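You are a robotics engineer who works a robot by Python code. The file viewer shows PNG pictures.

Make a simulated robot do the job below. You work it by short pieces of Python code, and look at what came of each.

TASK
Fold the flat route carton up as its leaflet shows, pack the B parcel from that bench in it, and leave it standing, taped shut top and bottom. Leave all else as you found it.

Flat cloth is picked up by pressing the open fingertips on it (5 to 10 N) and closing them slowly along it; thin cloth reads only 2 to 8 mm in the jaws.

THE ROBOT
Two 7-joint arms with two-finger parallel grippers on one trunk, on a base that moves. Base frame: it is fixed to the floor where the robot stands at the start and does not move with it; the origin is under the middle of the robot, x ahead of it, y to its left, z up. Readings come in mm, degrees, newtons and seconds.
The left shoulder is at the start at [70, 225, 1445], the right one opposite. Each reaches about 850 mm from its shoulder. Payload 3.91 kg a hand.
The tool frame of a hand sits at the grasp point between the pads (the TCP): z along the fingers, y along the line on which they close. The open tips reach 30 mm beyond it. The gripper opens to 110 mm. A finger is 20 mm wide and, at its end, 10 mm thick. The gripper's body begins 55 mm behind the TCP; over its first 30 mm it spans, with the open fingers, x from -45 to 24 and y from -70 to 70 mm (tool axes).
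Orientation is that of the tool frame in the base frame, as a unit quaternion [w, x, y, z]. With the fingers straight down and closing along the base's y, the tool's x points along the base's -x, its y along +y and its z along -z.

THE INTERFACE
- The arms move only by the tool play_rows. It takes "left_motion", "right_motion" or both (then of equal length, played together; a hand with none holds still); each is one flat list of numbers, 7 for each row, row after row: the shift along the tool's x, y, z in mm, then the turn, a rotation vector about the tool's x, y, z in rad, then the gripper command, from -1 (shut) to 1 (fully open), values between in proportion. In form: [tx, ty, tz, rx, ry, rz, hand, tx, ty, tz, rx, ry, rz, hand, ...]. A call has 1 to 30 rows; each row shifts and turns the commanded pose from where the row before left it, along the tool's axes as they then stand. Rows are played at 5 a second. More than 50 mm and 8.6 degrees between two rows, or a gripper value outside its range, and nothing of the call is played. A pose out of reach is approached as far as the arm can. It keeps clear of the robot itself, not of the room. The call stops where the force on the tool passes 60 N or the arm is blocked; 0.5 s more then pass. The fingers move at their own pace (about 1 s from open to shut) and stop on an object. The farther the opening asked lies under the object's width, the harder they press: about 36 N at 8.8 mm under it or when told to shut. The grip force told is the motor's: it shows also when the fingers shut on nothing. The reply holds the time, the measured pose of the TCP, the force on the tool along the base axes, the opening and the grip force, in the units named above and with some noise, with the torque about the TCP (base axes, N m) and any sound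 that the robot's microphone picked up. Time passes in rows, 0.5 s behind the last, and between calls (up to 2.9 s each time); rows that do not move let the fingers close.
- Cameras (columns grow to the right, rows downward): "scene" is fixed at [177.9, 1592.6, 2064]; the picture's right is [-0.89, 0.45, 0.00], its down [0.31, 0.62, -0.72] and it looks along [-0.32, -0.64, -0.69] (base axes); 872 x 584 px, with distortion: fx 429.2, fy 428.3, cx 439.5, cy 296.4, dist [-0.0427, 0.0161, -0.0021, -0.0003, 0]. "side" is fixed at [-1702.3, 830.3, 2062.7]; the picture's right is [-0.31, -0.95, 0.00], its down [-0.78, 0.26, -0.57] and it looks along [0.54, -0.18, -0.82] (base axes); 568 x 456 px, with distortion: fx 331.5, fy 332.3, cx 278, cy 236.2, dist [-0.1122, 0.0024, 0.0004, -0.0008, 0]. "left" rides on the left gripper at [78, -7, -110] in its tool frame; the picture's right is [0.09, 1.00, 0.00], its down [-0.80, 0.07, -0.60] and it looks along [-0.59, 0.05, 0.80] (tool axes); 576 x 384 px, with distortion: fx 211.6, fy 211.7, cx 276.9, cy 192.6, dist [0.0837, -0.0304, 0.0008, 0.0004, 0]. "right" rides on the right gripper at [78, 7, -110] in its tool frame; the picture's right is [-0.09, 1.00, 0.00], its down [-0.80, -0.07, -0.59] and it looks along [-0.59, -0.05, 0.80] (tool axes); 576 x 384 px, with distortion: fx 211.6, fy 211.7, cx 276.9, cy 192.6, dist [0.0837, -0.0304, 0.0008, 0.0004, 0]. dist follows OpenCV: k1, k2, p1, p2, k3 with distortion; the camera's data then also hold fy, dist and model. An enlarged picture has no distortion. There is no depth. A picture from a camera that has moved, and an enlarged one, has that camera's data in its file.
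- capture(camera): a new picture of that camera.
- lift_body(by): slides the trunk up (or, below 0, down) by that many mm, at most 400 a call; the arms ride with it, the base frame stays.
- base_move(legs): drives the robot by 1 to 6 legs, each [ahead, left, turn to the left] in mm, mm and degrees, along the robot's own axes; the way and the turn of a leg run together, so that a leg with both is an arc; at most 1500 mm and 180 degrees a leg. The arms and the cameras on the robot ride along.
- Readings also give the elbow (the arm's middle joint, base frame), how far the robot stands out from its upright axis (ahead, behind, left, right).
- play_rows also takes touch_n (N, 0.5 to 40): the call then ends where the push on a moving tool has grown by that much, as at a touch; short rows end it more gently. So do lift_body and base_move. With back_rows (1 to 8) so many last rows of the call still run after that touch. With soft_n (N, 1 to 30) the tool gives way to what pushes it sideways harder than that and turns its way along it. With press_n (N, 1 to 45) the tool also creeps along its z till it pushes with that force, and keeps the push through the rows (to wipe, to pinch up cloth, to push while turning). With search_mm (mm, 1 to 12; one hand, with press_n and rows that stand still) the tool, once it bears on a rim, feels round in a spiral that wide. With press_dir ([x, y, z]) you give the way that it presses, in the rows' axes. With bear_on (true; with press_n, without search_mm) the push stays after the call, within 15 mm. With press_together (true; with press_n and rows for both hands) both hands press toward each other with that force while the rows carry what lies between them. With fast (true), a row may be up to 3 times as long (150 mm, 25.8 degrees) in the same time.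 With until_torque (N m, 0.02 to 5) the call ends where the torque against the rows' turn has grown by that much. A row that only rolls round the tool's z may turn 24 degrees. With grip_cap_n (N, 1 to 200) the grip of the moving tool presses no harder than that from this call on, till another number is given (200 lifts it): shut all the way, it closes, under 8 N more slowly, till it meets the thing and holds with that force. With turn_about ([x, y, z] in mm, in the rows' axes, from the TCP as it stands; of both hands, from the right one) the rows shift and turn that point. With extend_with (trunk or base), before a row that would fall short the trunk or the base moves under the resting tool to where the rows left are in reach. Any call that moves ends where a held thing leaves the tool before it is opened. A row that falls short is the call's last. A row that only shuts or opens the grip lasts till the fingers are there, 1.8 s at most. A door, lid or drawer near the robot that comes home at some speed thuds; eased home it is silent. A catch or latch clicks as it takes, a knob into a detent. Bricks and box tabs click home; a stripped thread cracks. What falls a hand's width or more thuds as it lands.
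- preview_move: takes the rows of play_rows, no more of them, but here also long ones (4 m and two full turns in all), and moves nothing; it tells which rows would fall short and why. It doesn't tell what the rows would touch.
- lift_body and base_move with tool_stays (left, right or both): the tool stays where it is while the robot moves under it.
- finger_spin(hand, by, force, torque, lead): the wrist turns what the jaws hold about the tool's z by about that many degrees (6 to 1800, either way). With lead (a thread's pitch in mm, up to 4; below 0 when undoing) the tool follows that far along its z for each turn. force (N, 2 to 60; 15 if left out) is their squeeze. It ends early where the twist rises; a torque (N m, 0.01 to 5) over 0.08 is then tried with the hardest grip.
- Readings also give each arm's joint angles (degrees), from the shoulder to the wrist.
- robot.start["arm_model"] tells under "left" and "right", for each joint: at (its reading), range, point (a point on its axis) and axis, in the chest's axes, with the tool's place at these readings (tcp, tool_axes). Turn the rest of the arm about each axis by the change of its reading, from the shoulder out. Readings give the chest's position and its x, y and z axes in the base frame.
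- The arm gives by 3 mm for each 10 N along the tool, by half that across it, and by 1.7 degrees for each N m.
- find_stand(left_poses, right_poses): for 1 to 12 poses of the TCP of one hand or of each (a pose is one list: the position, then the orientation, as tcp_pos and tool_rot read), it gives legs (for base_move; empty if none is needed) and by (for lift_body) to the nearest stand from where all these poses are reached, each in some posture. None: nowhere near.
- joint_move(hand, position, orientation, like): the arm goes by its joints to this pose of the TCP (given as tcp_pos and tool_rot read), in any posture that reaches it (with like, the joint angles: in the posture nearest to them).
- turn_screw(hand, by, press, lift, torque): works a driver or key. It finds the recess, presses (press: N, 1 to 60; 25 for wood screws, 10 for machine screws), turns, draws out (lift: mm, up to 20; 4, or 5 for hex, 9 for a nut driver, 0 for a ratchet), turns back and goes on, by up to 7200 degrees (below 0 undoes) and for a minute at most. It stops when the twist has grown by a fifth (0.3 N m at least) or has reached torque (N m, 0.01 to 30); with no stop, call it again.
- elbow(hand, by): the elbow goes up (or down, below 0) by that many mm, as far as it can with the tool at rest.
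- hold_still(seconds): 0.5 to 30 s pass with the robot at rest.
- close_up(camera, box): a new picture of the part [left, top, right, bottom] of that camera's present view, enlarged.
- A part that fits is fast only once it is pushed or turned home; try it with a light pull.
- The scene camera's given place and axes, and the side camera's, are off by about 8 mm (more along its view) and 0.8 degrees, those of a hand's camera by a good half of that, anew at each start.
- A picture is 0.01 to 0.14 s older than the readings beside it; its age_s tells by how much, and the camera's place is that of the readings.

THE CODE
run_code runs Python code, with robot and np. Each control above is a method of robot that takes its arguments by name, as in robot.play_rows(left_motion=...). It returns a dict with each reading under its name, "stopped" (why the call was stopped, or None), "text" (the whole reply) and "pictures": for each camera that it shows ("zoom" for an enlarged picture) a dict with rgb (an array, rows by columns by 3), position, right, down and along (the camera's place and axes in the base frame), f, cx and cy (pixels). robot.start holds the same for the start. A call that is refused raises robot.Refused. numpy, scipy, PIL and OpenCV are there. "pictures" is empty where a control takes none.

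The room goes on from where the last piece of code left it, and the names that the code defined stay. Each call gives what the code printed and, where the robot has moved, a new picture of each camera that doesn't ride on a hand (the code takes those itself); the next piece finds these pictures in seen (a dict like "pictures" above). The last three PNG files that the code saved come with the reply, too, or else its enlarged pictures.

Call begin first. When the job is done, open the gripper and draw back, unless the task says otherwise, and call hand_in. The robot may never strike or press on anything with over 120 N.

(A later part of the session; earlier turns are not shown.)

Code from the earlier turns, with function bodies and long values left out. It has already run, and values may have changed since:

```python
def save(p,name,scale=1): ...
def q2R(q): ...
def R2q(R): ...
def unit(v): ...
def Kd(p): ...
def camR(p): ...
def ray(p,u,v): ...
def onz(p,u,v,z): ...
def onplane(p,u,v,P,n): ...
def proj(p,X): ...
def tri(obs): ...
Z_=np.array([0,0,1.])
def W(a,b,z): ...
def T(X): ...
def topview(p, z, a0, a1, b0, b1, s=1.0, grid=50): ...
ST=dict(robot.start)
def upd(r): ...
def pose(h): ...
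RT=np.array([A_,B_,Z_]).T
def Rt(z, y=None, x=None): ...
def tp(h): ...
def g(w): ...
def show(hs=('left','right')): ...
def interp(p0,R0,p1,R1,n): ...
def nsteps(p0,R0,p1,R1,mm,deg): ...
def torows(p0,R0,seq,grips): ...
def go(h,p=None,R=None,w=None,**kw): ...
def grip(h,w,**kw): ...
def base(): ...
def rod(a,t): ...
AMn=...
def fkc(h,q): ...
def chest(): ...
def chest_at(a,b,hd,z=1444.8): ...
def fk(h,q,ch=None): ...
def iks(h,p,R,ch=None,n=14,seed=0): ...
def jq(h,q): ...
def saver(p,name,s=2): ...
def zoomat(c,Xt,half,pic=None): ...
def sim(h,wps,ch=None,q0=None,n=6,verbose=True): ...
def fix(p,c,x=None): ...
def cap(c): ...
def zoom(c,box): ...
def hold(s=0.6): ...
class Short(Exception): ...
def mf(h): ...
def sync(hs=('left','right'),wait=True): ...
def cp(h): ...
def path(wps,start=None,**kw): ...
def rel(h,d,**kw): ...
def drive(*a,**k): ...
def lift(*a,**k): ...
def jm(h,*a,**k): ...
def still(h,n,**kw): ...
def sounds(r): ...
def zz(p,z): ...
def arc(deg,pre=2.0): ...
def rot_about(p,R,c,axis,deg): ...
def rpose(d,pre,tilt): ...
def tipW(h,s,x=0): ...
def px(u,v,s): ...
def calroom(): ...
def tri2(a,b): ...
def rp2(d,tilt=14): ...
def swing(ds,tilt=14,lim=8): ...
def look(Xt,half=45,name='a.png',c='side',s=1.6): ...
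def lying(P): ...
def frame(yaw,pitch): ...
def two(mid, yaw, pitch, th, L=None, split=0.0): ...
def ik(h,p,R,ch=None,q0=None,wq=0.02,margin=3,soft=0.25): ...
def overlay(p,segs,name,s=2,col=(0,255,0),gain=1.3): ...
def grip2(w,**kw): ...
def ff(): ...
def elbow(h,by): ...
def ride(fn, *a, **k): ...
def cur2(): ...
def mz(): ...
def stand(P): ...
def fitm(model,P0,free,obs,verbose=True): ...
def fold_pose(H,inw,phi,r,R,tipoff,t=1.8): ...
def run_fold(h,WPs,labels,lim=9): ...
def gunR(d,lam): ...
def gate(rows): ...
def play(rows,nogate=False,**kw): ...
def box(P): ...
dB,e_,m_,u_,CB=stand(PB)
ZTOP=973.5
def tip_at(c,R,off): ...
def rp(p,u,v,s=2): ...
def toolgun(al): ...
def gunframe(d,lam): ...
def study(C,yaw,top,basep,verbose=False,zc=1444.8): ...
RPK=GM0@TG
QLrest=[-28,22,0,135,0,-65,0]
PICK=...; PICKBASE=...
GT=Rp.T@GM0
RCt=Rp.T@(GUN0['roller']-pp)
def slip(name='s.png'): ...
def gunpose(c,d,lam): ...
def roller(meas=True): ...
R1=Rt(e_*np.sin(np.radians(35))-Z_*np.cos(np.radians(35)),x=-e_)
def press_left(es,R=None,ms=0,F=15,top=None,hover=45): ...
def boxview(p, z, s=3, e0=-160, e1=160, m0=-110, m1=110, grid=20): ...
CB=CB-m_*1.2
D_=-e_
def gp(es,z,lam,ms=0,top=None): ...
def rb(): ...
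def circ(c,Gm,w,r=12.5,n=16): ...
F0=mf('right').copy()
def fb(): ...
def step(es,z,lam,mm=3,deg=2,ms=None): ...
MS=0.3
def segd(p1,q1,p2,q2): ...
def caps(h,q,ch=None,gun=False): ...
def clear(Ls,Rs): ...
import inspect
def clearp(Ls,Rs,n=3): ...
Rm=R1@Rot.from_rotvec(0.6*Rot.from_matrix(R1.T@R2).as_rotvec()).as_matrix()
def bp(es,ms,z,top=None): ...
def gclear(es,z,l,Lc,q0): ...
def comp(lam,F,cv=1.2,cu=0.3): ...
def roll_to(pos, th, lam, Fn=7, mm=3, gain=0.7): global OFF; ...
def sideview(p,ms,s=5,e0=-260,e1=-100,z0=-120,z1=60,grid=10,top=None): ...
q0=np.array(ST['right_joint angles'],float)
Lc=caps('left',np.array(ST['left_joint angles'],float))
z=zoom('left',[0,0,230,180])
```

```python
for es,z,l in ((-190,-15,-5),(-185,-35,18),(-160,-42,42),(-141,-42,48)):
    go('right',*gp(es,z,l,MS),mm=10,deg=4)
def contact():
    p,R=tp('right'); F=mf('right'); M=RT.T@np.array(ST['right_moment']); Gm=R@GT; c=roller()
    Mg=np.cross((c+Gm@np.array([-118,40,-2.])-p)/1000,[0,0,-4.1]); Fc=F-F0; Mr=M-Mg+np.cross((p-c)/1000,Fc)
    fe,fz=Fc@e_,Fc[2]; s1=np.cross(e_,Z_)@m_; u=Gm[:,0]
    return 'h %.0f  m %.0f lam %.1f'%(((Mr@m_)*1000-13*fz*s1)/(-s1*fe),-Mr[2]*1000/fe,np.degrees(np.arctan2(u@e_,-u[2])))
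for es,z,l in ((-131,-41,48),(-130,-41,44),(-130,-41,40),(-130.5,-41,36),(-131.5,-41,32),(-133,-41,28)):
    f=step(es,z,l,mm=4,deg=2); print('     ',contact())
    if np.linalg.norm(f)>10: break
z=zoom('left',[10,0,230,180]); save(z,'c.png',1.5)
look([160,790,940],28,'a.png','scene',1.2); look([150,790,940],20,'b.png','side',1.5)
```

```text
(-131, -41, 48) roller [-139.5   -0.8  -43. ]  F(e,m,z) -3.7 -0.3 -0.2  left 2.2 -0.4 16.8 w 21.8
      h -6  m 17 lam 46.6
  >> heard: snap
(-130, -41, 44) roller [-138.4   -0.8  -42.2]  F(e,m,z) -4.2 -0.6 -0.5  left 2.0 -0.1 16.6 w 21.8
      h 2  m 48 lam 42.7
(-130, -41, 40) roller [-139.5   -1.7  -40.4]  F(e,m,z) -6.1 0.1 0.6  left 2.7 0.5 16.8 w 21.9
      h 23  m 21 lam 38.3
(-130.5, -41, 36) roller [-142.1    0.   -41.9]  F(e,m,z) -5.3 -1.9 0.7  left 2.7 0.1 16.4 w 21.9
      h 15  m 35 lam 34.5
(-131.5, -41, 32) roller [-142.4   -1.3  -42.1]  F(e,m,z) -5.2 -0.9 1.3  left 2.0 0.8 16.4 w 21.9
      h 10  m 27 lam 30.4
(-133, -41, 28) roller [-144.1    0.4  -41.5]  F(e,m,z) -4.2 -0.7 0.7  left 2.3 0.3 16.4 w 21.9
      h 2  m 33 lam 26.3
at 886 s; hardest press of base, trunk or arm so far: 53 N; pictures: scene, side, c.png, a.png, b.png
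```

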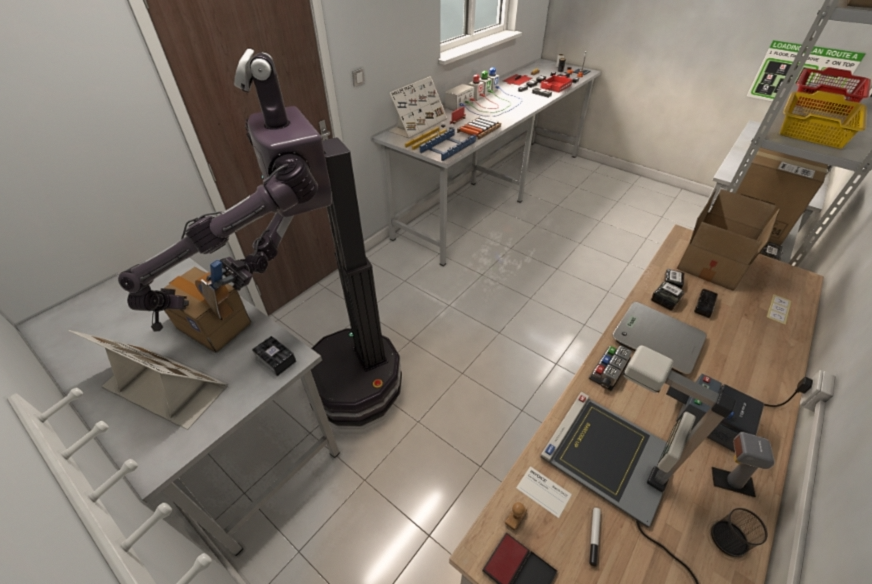

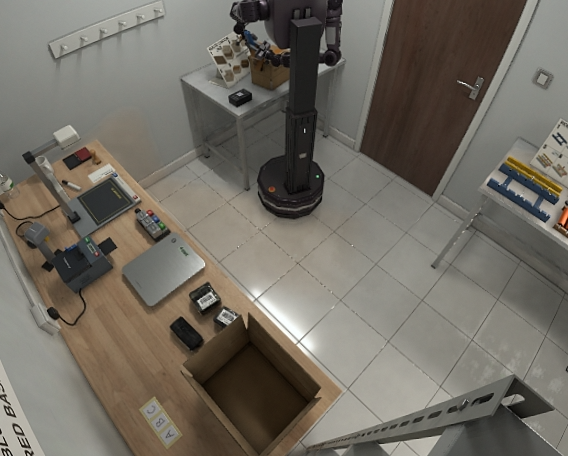

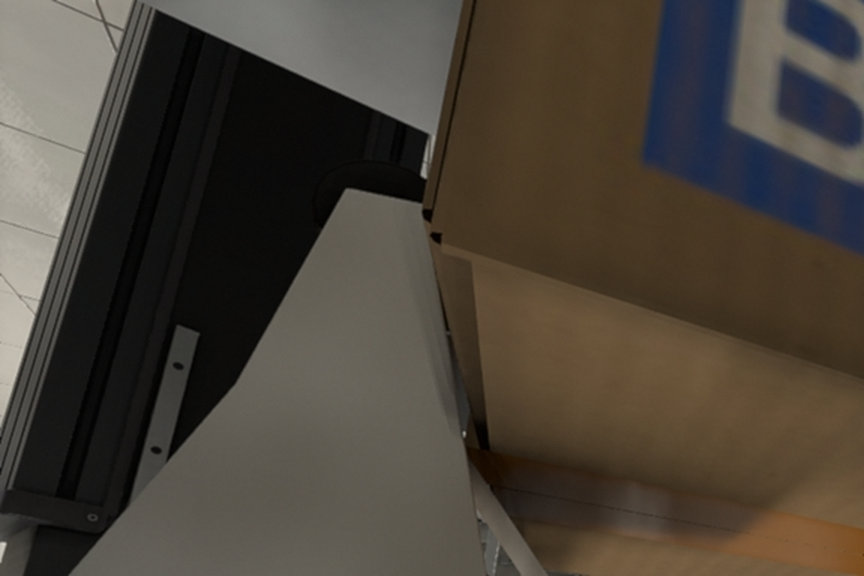

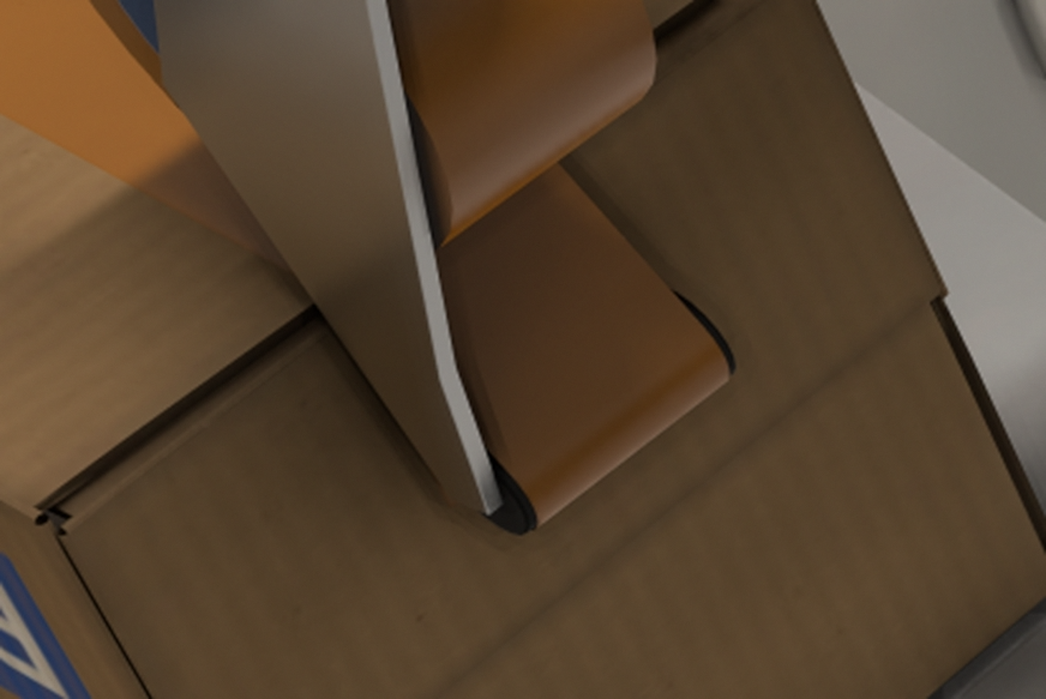

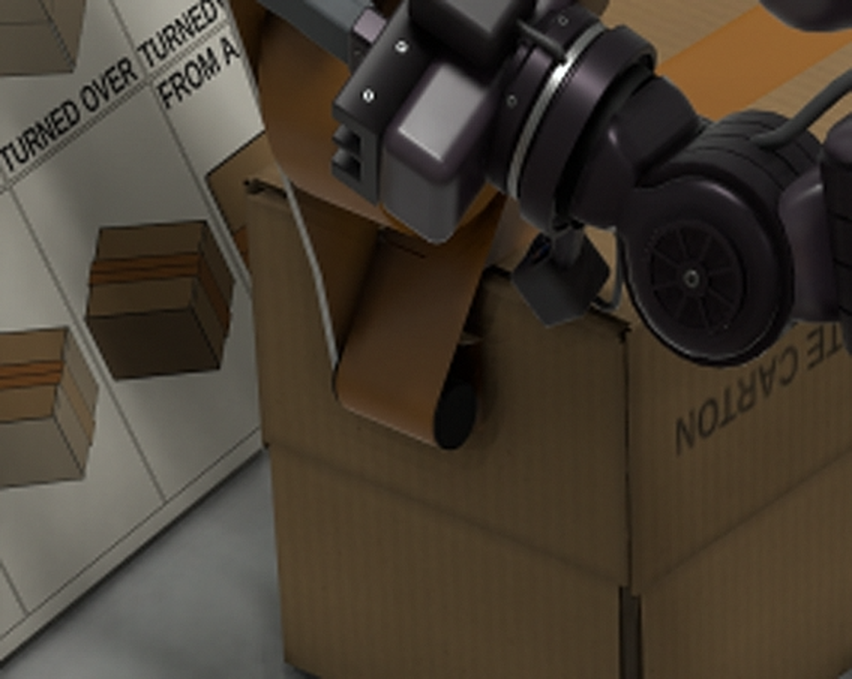

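```python
for es,z,l in ((-150,-41,32),(-215,-45,45)):
    f=step(es,z,l,mm=8,deg=3)
z=zoom('left',[0,0,230,180]); save(z,'c.png',1.5)
look([160,800,940],40,'a.png','scene',1.2); look([150,800,940],30,'b.png','side',1.5)
```

```text
(-150, -41, 32) roller [-155.9    1.1  -38.3]  F(e,m,z) -0.1 -0.6 -0.1  left 0.8 -0.3 17.0 w 21.8
(-215, -45, 45) roller [-219.9   -1.5  -42. ]  F(e,m,z) 0.0 -0.2 0.0  left 1.3 -0.1 17.1 w 21.8
at 892 s; hardest press of base, trunk or arm so far: 53 N; pictures: scene, side, c.png, a.png, b.png
```

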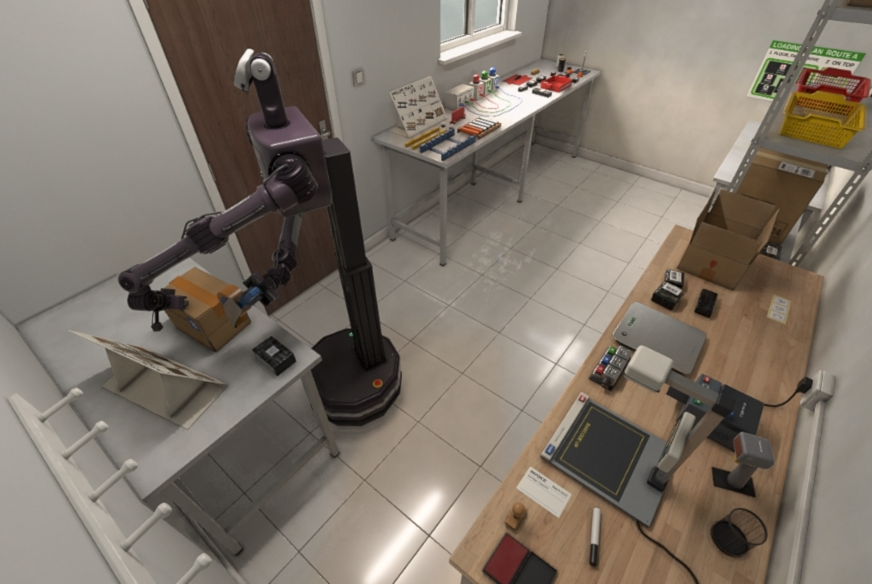

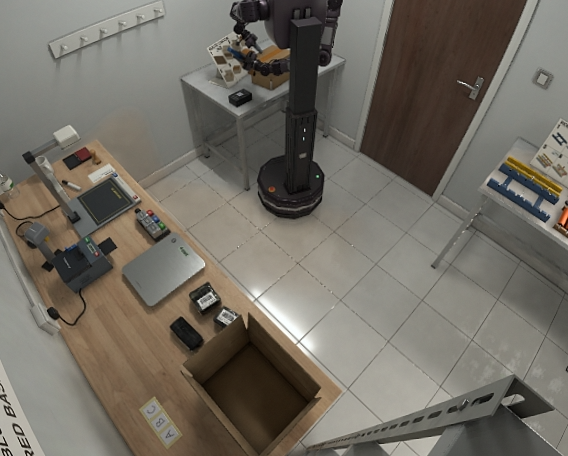

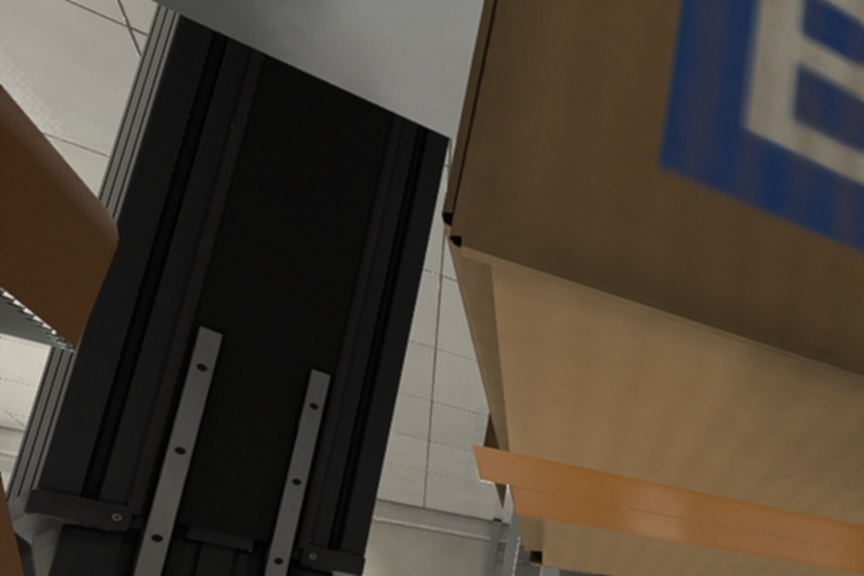

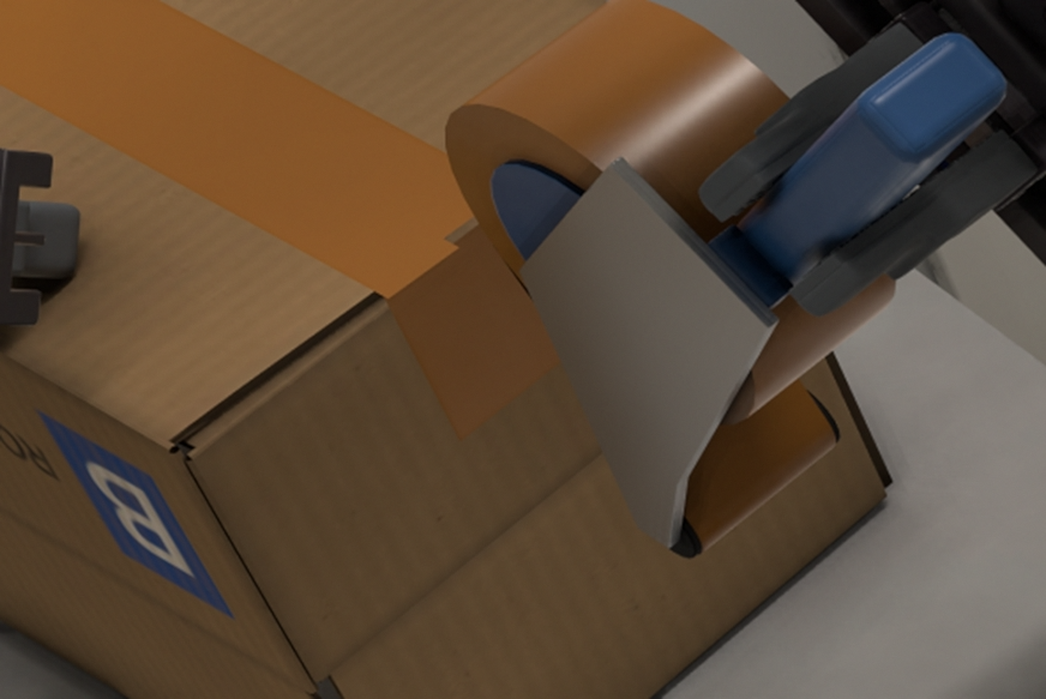

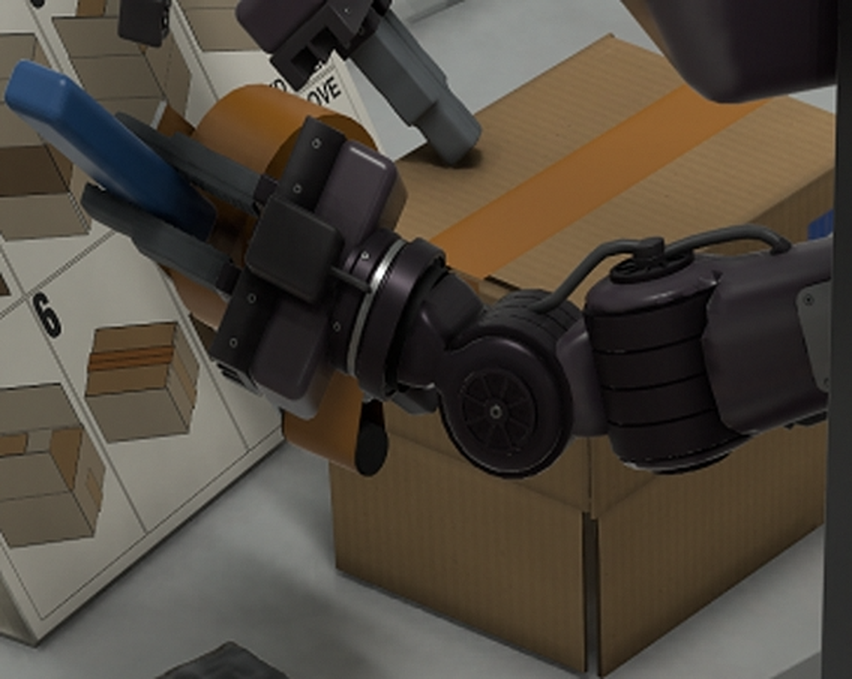

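```python
rel('left',[0,0,12],mm=3); hold(.5)
rel('left',-e_*35+Z_*45,mm=10); hold(.5); print(fb()); show()
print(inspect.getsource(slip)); print('PICK',PICK,'RPK',RPK,'PICKBASE',PICKBASE)
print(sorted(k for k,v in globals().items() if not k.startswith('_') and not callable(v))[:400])
print(base(),chest()[0]); print(AMn['right']['rng'],AMn['left']['rng'])
```

```text
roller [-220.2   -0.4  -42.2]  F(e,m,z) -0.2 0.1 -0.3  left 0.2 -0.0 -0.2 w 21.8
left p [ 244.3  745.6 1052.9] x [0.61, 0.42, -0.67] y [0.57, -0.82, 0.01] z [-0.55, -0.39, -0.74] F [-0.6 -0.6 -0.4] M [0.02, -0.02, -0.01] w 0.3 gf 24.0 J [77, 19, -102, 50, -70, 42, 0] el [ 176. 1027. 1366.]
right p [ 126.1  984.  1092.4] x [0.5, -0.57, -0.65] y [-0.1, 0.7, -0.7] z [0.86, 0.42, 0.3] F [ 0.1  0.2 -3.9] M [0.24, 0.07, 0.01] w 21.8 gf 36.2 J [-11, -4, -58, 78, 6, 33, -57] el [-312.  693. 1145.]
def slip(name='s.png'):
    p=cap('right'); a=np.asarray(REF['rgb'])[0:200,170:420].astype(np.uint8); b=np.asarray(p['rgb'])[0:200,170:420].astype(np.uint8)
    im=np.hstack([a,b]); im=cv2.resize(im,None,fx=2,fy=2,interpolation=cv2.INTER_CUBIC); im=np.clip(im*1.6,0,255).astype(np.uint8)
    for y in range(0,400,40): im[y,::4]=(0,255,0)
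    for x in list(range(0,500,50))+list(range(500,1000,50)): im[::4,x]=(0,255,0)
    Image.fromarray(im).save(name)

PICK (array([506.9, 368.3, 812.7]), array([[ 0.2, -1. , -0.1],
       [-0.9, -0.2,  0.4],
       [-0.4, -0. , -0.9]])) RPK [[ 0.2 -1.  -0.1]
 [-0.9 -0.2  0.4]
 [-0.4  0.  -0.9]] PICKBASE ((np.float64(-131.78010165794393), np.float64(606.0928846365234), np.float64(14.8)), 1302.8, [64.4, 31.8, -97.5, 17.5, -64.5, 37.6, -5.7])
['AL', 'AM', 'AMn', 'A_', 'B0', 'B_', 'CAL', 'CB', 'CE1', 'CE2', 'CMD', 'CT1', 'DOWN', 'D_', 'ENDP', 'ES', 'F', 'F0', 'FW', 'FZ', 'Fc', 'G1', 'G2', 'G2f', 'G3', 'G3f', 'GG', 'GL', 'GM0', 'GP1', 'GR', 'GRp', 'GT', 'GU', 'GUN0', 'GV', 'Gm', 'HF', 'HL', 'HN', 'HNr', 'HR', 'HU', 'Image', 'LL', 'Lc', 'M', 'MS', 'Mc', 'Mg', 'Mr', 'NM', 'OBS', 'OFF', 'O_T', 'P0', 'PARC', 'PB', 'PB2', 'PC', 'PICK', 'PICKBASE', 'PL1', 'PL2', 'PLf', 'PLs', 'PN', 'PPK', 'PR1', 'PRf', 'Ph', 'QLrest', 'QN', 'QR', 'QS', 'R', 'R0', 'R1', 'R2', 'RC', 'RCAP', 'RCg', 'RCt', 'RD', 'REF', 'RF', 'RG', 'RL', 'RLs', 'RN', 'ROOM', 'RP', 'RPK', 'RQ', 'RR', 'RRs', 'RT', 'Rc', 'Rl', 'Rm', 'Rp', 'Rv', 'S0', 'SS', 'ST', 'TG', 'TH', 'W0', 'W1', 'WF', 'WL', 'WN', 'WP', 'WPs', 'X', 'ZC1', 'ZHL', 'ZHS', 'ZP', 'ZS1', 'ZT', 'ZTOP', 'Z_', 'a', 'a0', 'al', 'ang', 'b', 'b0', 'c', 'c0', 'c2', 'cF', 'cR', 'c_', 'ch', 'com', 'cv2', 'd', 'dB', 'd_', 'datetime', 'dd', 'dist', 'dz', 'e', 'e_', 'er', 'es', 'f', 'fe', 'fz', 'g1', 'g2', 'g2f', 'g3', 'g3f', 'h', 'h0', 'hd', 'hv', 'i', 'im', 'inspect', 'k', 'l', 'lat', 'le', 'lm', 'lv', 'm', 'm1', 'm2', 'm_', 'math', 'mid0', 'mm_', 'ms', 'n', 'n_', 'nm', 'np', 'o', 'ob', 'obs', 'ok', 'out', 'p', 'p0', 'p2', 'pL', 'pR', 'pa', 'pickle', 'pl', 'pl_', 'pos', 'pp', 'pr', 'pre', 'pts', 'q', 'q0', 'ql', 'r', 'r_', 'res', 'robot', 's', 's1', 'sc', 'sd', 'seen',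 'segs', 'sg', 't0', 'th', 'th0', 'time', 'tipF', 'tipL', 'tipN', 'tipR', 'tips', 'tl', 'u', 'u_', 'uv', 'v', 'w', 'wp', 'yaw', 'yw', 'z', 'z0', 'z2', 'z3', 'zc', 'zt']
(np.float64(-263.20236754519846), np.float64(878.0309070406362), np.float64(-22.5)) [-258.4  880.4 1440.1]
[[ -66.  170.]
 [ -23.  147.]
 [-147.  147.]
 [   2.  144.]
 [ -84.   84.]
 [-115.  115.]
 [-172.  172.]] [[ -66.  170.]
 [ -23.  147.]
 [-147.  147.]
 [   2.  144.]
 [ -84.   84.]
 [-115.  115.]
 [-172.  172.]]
at 897 s; hardest press of base, trunk or arm so far: 53 N; pictures: scene, side
```

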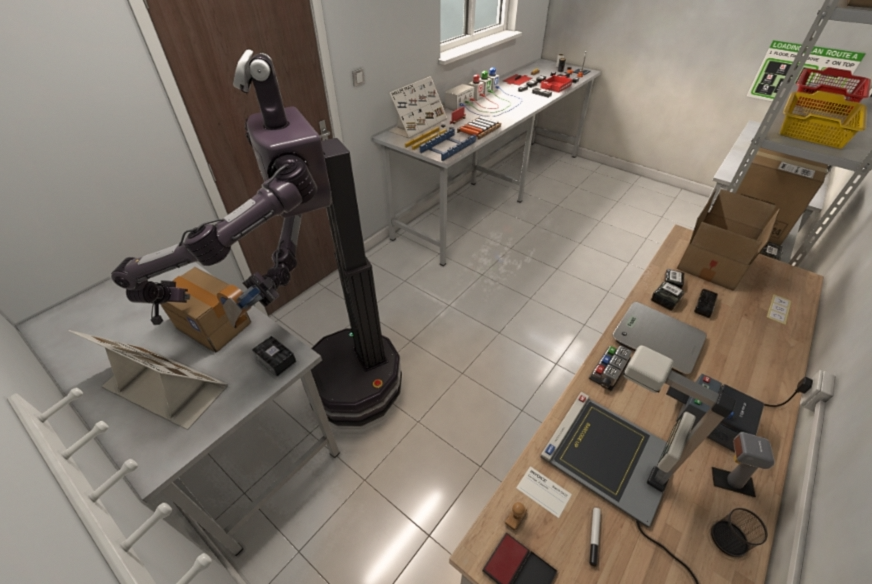

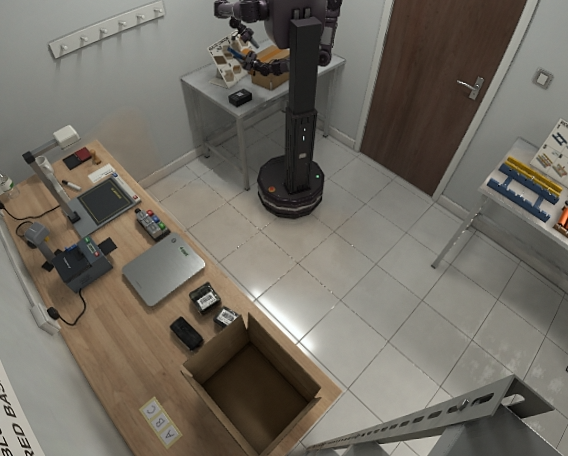

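```python
slip('s.png')
a,b,hd=base(); drive(a-300,b,hd); show()
look([177,651,900],60,'a.png','scene',1.2); look([177,651,900],45,'b.png','side',1.5)
```

```text
base [-562.4  875.8  -22.3]
left p [ -52.   743.5 1053.4] x [0.61, 0.42, -0.67] y [0.57, -0.82, 0.01] z [-0.55, -0.39, -0.74] F [-0.5 -0.1  0.8] M [-0.0, 0.01, -0.02] w 0.3 gf 24.2 J [77, 19, -102, 50, -70, 42, 0] el [-121. 1025. 1368.]
right p [-171.2  980.7 1091.9] x [0.5, -0.57, -0.65] y [-0.1, 0.7, -0.7] z [0.86, 0.42, 0.3] F [ 0.2  0.7 -4.1] M [0.32, 0.08, 0.01] w 21.8 gf 35.6 J [-11, -4, -58, 78, 6, 33, -57] el [-610.  691. 1146.]
at 900 s; hardest press of base, trunk or arm so far: 53 N; pictures: scene, side, s.png, a.png, b.png
```

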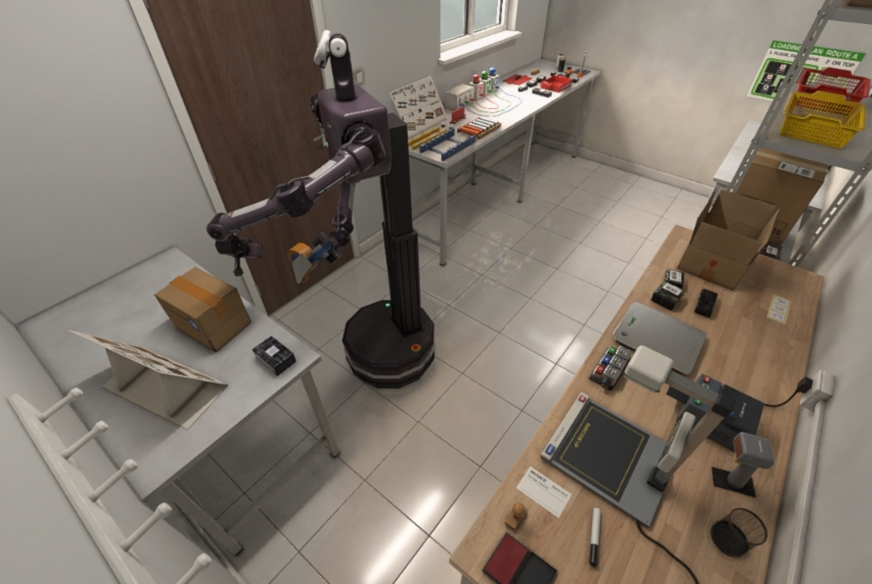

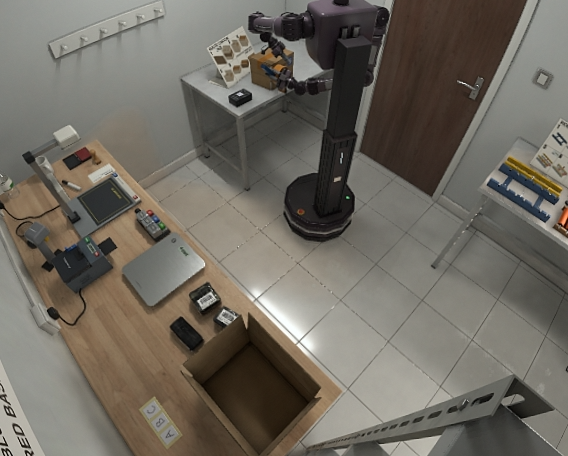

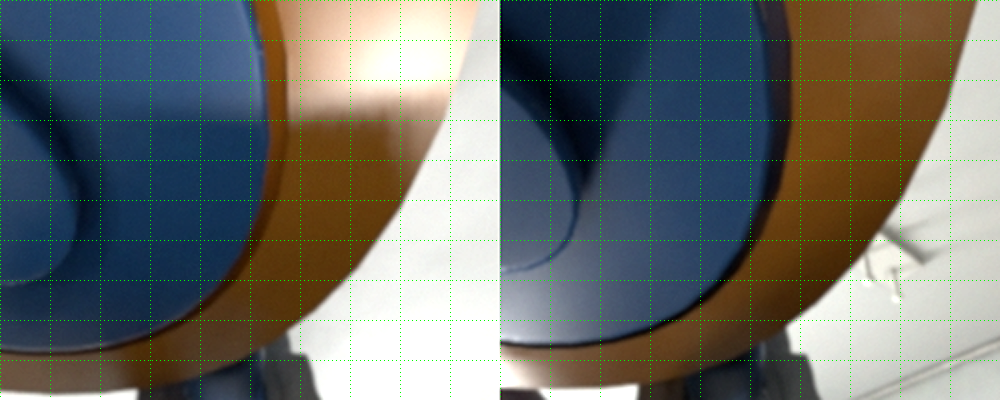

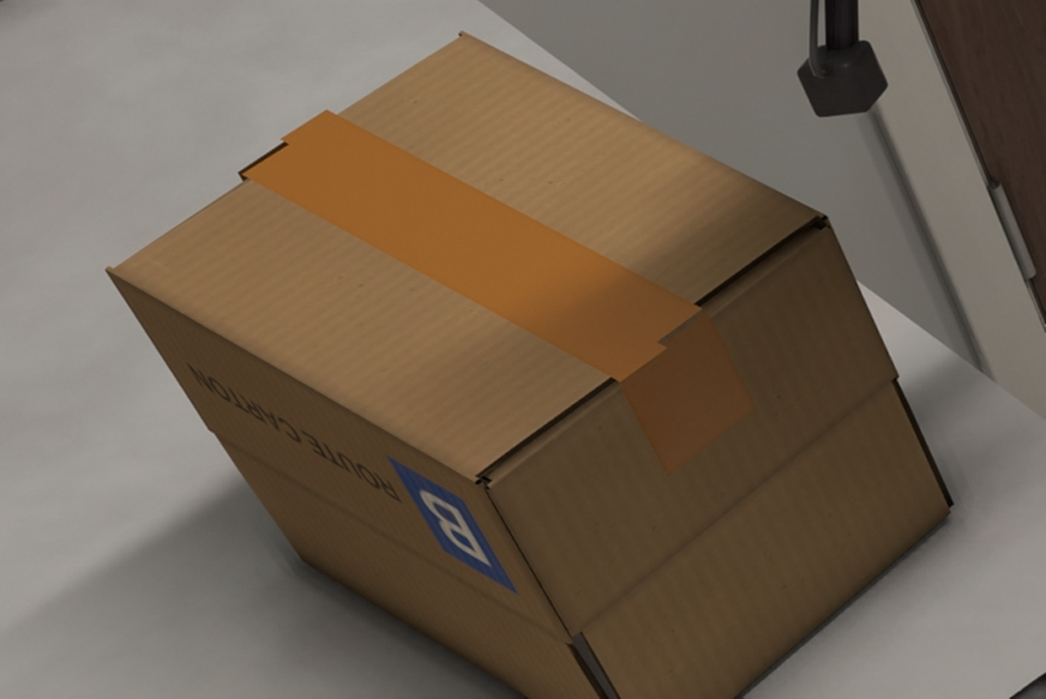

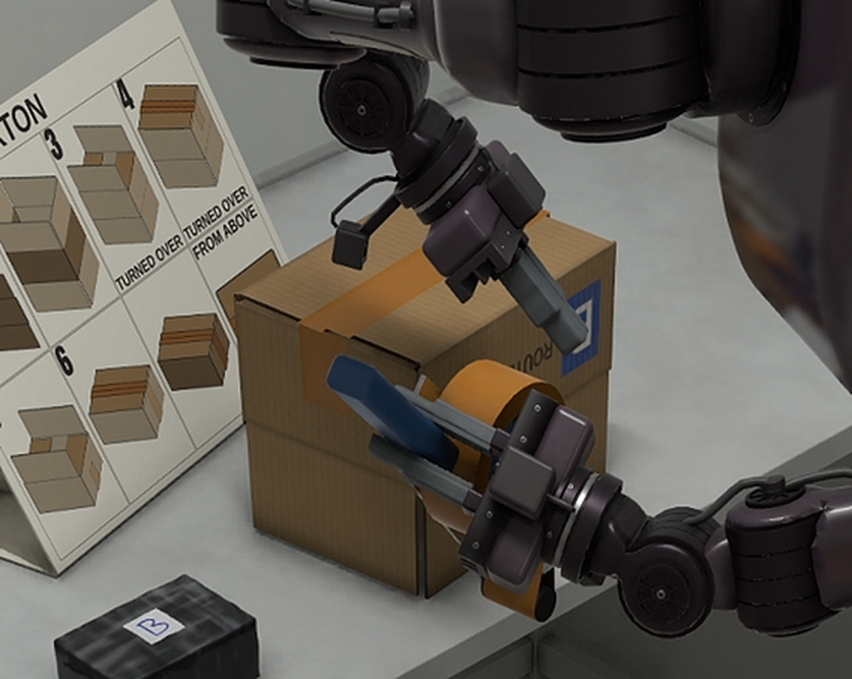

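```python
def chk(h,wps,gunh='right',n=5,q0=None,qo=None,ch=None):
    o='left' if h=='right' else 'right'
    q=np.array(ST[h+'_joint angles'] if q0 is None else q0,float); Oc=caps(o,np.array(ST[o+'_joint angles'] if qo is None else qo,float),ch,gun=(gunh==o))
    p0,R0,_=fk(h,q,ch)
    for w in wps:
        p,R=np.array(w[0],float),w[1]; emax=0; cm=(999,)
        for pp,RR in interp(p0,R0,p,R,n):
            q,e=ik(h,pp,RR,ch,q,wq=0.05); emax=max(emax,e); cm=min(cm,clearp(caps(h,q,ch,gun=(gunh==h)),Oc,1)[0])
        pts=fk(h,q,ch)[2]; print(h,p.round(),'q',q.round().astype(int).tolist(),'err %.1f'%emax,'el',pts[3].round(),'clear',cm)
        p0,R0=p,R
    return q
print('rest',fk('left',np.array(QLrest,float))[0],fk('left',np.array(QLrest,float))[2][3])
c0=roller()
WR=[gunpose(c0+[-20,-280,0],D_,42),gunpose(c0+[-30,-380,20],D_,10)]
qr=chk('right',WR)
pl_,Rl=tp('left')
WL=[(pl_+[-10,130,60],Rm),(pl_+[-70,330,80],R1)]
ql=chk('left',WL,qo=qr)
```

```text
rest [ -61.6  967.6 1117. ] [-472.3 1208.  1183.6]
right [-192.  693. 1097.] q [-14, 29, -34, 99, -2, 39, -30] err 0.0 el [-679.  541. 1175.] clear (25, 'roll', 'fing')
right [-187.  490. 1150.] q [-16, 28, -6, 96, -9, 46, 14] err 0.0 el [-687.  537. 1180.] clear (108, 'plate', 'fing')
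left [ -62.  873. 1113.] q [71, 59, -85, 94, -63, 25, 29] err 0.0 el [-166. 1229. 1385.] clear (254, 'fing', 'plate')
left [-122. 1073. 1133.] q [65, 110, -90, 126, -41, 18, 48] err 0.0 el [-371. 1357. 1474.] clear (334, 'upper', 'upper')
at 900 s; hardest press of base, trunk or arm so far: 53 N; pictures: none, as the robot has not moved
```

```python
path([{'right':w} for w in WR],mm=30,deg=6); hold(.5)
path([{'left':WL[0]}],mm=25,deg=6); hold(.5); show()
qa=np.array(ST['left_joint angles'],float); Rc=caps('right',np.array(ST['right_joint angles'],float),gun=True)
for t in np.linspace(0,1,7):
    q=qa+(np.array(QLrest)-qa)*t; p,R,pts=fk('left',q); print(round(t,2),p.round(),'wr',pts[5].round(),'el',pts[3].round(),clearp(caps('left',q),Rc,1))
```

```text
left p [ -60.5  873.8 1112. ] x [0.38, 0.67, -0.63] y [0.86, -0.5, -0.02] z [-0.33, -0.54, -0.77] F [ 0.5 -0.3 -0.8] M [-0.01, -0.0, -0.02] w 0.3 gf 24.6 J [68, 60, -81, 95, -64, 25, 27] el [-172. 1229. 1380.]
right p [-185.8  489.5 1150.2] x [0.44, -0.09, -0.89] y [-0.13, 0.98, -0.17] z [0.89, 0.19, 0.42] F [ 0.4  0.3 -4.7] M [0.12, 0.02, -0.01] w 21.8 gf 36.5 J [-17, 29, -6, 96, -7, 46, 14] el [-690.  531. 1180.]
0.0 [ -63.  876. 1114.] wr [   0.  979. 1261.] el [-169. 1230. 1381.] [(334, 'upper', 'upper')]
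0.17 [ -94.  786. 1103.] wr [ -53.  913. 1238.] el [-176. 1212. 1328.] [(243, 'fing', 'body')]
0.33 [-112.  718. 1124.] wr [-104.  873. 1234.] el [-203. 1201. 1273.] [(176, 'fing', 'body')]
0.5 [-101.  697. 1157.] wr [-140.  862. 1243.] el [-250. 1195. 1224.] [(156, 'fing', 'fing')]
0.67 [ -68.  735. 1173.] wr [-160.  881. 1253.] el [-314. 1196. 1190.] [(210, 'fing', 'fing')]
0.83 [ -42.  831. 1156.] wr [-172.  926. 1257.] el [-390. 1201. 1175.] [(282, 'body', 'body')]
1.0 [ -60.  966. 1118.] wr [-189.  993. 1256.] el [-471. 1206. 1185.] [(334, 'upper', 'upper')]
at 908 s; hardest press of base, trunk or arm so far: 53 N; pictures: scene, side
```

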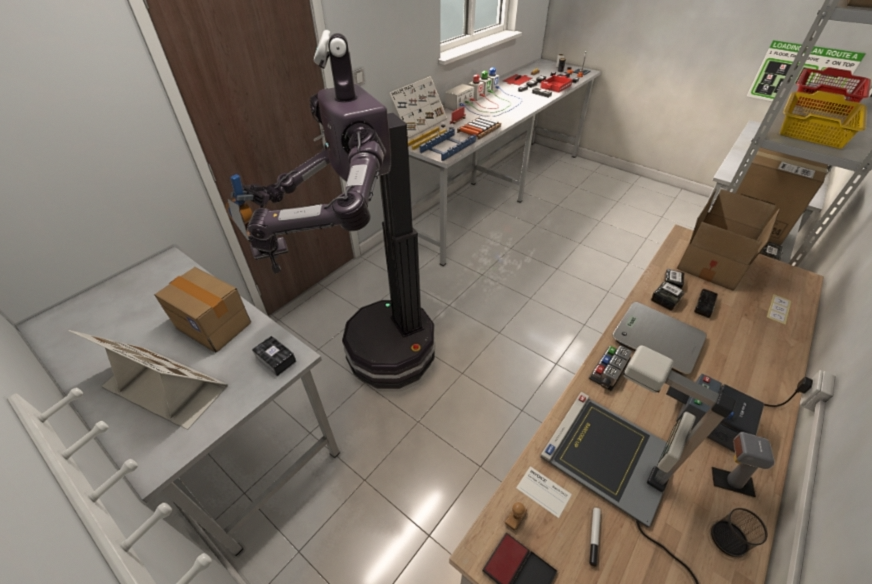

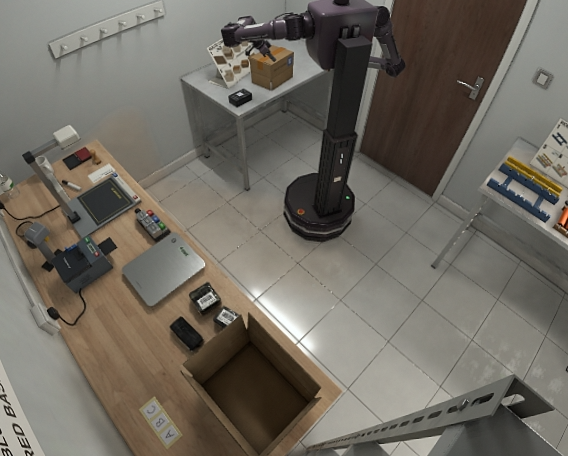

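```python
jq('left',np.array(QLrest,float)); a,b,hd=base(); drive(a,b,15); show()
a,b,hd=base(); dB=np.array([a-PICKBASE[0][0],b-PICKBASE[0][1],0])
carry=(PICK[0]+dB+[-130,0,290],RPK)
p0,R0=tp('right'); W_=interp(p0,R0,*carry,4)
qr=chk('right',W_)
chP=chest_at(*PICKBASE[0],1440); print('at pick base')
qq=chk('right',[(PICK[0]+[-130,0,290],RPK),(PICK[0]+[-30,0,200],RPK),(PICK[0]+[0,0,170],RPK)],q0=qr,ch=chP)
chP=chest_at(*PICKBASE[0],1303)
qq=chk('right',[(PICK[0]+[0,0,33],RPK),(PICK[0],RPK)],q0=qq,ch=chP)
```

```text
base [-561.1  875.5   16.2]
left p [-226.1 1260.  1119. ] x [-0.78, 0.14, -0.61] y [-0.09, 0.94, 0.33] z [0.62, 0.31, -0.72] F [-0.7  0.4  0.1] M [0.04, -0.02, -0.02] w 0.3 gf 24.7 J [-28, 22, 0, 136, -1, -65, 1] el [-701. 1189. 1185.]
right p [ -24.   808.4 1150.2] x [0.41, 0.2, -0.89] y [-0.71, 0.68, -0.17] z [0.57, 0.71, 0.42] F [-0.2  0.4 -4.2] M [0.1, 0.1, 0.01] w 21.8 gf 36.5 J [-17, 29, -7, 96, -7, 46, 14] el [-448.  528. 1182.]
right [ -31.  766. 1138.] q [-23, 48, 0, 103, -17, 35, 20] err 0.0 el [-428.  451. 1247.] clear (334, 'upper', 'upper')
right [ -38.  723. 1126.] q [-28, 67, 7, 105, -28, 29, 25] err 0.0 el [-392.  406. 1327.] clear (334, 'upper', 'upper')
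right [ -45.  680. 1115.] q [-19, 84, -2, 104, -41, 26, 28] err 0.1 el [-340.  397. 1404.] clear (334, 'upper', 'upper')
right [ -52.  638. 1103.] q [34, 77, -43, 95, -75, 13, 19] err 0.1 el [-297.  419. 1383.] clear (334, 'upper', 'upper')
at pick base
right [ 377.  368. 1103.] q [50, 77, -60, 95, -72, 15, 20] err 0.0 el [ 135.  146. 1395.] clear (334, 'upper', 'upper')
right [ 477.  368. 1013.] q [61, 52, -75, 51, -72, 17, 1] err 0.0 el [ 223.  237. 1348.] clear (334, 'upper', 'upper')
right [507. 368. 983.] q [66, 36, -90, 23, -70, 30, -8] err 0.1 el [ 260.  312. 1339.] clear (334, 'upper', 'upper')
right [507. 368. 846.] q [66, 36, -90, 23, -70, 30, -8] err 0.0 el [ 261.  313. 1202.] clear (334, 'upper', 'upper')
right [507. 368. 813.] q [65, 30, -107, 16, -59, 45, 0] err 0.0 el [ 262.  342. 1184.] clear (334, 'upper', 'upper')
at 915 s; hardest press of base, trunk or arm so far: 53 N; pictures: scene, side
```

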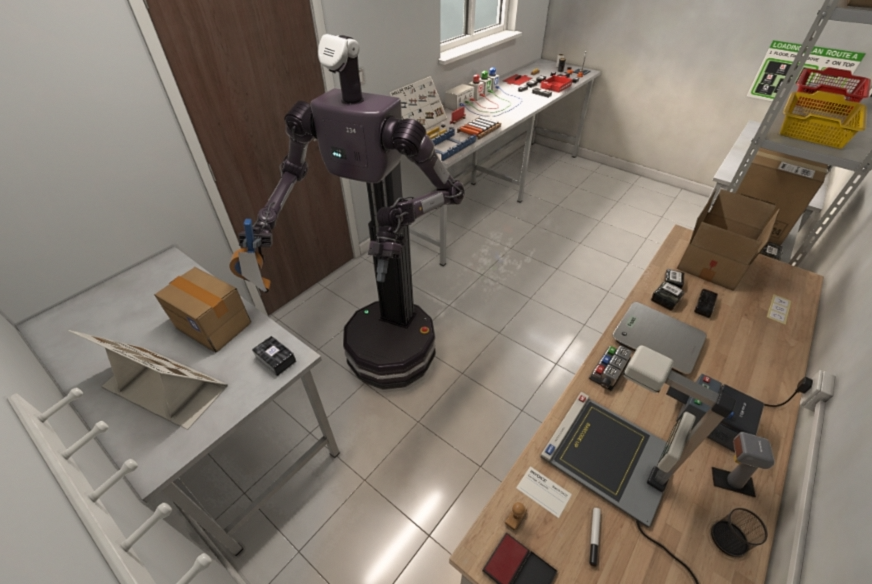

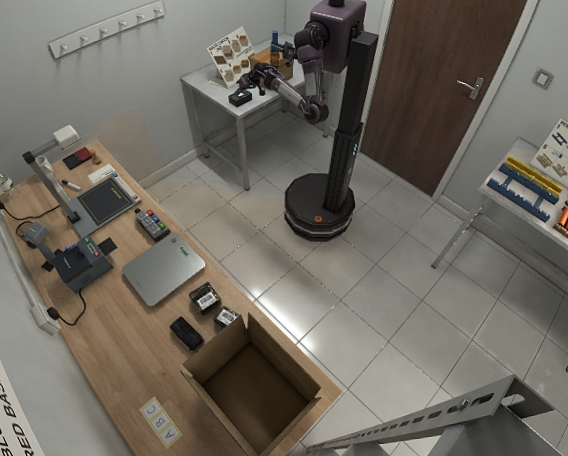

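```python
def gunpts(p,R):
    Gm=R@GT; c=p+R@RCt; P=[c+Gm@np.array(x,float) for x in ([12,0,25],[12,0,-30],[-290,29,0],[-105,113,25],[-105,113,-30],[-50,58,25],[-50,58,-30],[-160,-10,-30])]
    return np.array(P+[p+R@np.array([103,0,-110.])])
def boxdist(P,C=None,top=None):
    C=CB if C is None else C; v=P-zz(C,0); de=np.maximum(np.abs(v@e_)-130,0); dm=np.maximum(np.abs(v@m_)-93,0); dz=np.maximum(P[:,2]-(top or ZTOP),0)
    return np.sqrt(de**2+dm**2+dz**2).min()
carry2=(PICK[0]+dB+[-50,0,240],RPK)
W_=[(p0+[-60,-20,30],R0)]+interp(p0+[-60,-20,30],R0,carry[0]+[0,0,0],RPK,4)+[carry2]
pp,RR=p0,R0
for w in W_:
    print(min(boxdist(gunpts(*x)) for x in interp(pp,RR,*w,5)).round(),end=' '); pp,RR=w
print(); qr=chk('right',W_)
r=path([{'right':w} for w in W_],preview=True)
```

```text
65.0 110.0 120.0 115.0 108.0 45.0 
right [ -84.  788. 1180.] q [-31, 30, 0, 109, -6, 45, 16] err 0.0 el [-501.  503. 1207.] clear (334, 'upper', 'upper')
right [ -76.  751. 1161.] q [-38, 48, 10, 113, -15, 35, 21] err 0.0 el [-471.  434. 1273.] clear (334, 'upper', 'upper')
right [ -68.  713. 1141.] q [-45, 65, 22, 112, -28, 29, 26] err 0.0 el [-422.  397. 1343.] clear (334, 'upper', 'upper')
right [ -60.  675. 1122.] q [-46, 83, 26, 107, -42, 26, 28] err 0.0 el [-357.  392. 1407.] clear (334, 'upper', 'upper')
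right [ -52.  638. 1103.] q [-51, 106, 25, 100, -49, 27, 31] err 0.0 el [-276.  428. 1481.] clear (334, 'upper', 'upper')
right [  28.  638. 1053.] q [-63, 136, 1, 82, 2, 41, 60] err 8.3 el [-180.  539. 1520.] clear (334, 'upper', 'upper')
every row is in reach
at 915 s; hardest press of base, trunk or arm so far: 53 N; pictures: scene, side
```

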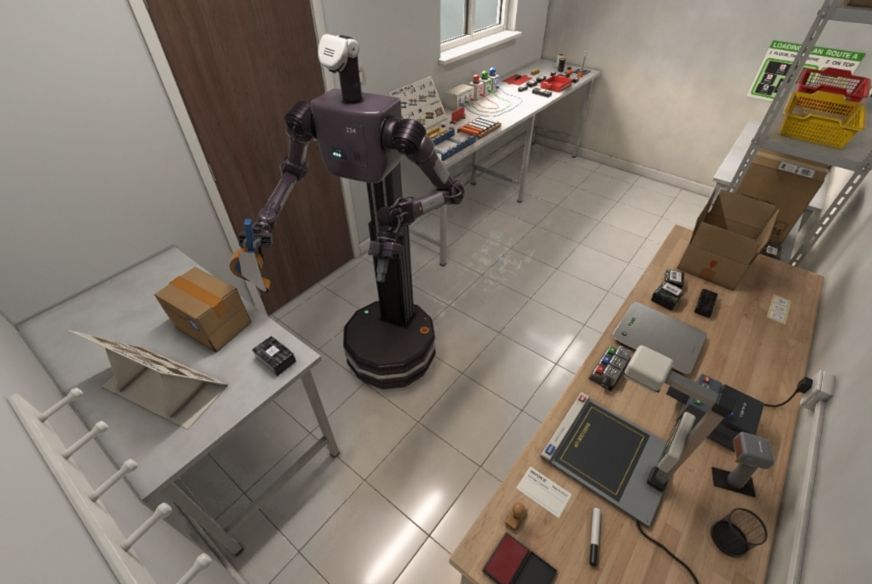

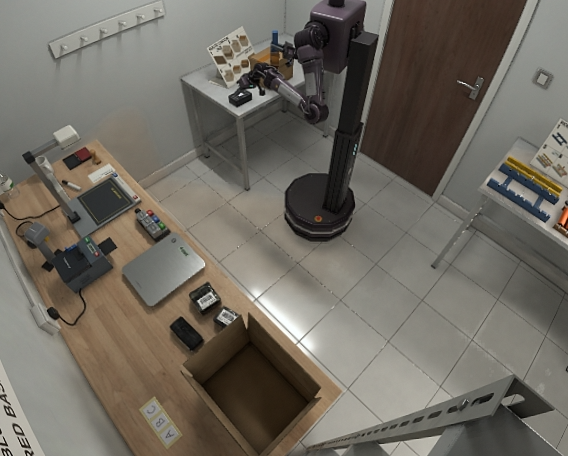

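```python
a,b,hd=base(); drive(a-200,b,hd)
a,b,hd=base(); dB=np.array([a-PICKBASE[0][0],b-PICKBASE[0][1],0])
qC,er=ik('right',PICK[0]+[-50,0,240],RPK,chest_at(*PICKBASE[0],1440),np.array([61,52,-75,51,-72,17,1.]),wq=0.02); print(qC,er)
qa=np.array(ST['right_joint angles'],float); Lc=caps('left',np.array(ST['left_joint angles'],float))
for t in np.linspace(0,1,9):
    q=qa+(qC-qa)*t; p,R,pts=fk('right',q); P=gunpts(p,R); print(round(t,2),p.round(),'el',pts[3].round(),'box %.0f'%boxdist(P),'zmin %.0f bmin %.0f'%(P[:,2].min(),P[:,1].min()),clearp(caps('right',q,gun=True),Lc,1))
```

```text
base [-764.9  875.5   16.6]
[ 63.1  60.5 -76.2  66.2 -72.1  17.    8.8] 0.003752766295354221
0.0 [-230.  809. 1151.] el [-648.  528. 1182.] box 226 zmin 940 bmin 727 [(334, 'upper', 'upper')]
0.12 [-228.  869. 1140.] el [-599.  527. 1185.] box 227 zmin 927 bmin 793 [(334, 'handle', 'body')]
0.25 [-231.  908. 1122.] el [-554.  524. 1197.] box 241 zmin 910 bmin 814 [(289, 'handle', 'body')]
0.38 [-234.  923. 1098.] el [-514.  521. 1216.] box 238 zmin 894 bmin 809 [(262, 'handle', 'body')]
0.5 [-230.  911. 1071.] el [-480.  517. 1242.] box 221 zmin 885 bmin 764 [(260, 'handle', 'body')]
0.62 [-218.  874. 1048.] el [-453.  510. 1272.] box 193 zmin 891 bmin 697 [(287, 'handle', 'body')]
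0.75 [-200.  815. 1035.] el [-434.  502. 1305.] box 161 zmin 915 bmin 617 [(334, 'upper', 'upper')]
0.88 [-183.  740. 1036.] el [-424.  493. 1338.] box 157 zmin 958 bmin 531 [(334, 'upper', 'upper')]
1.0 [-172.  655. 1052.] el [-421.  482. 1370.] box 170 zmin 1017 bmin 444 [(334, 'upper', 'upper')]
at 917 s; hardest press of base, trunk or arm so far: 53 N; pictures: scene, side
```

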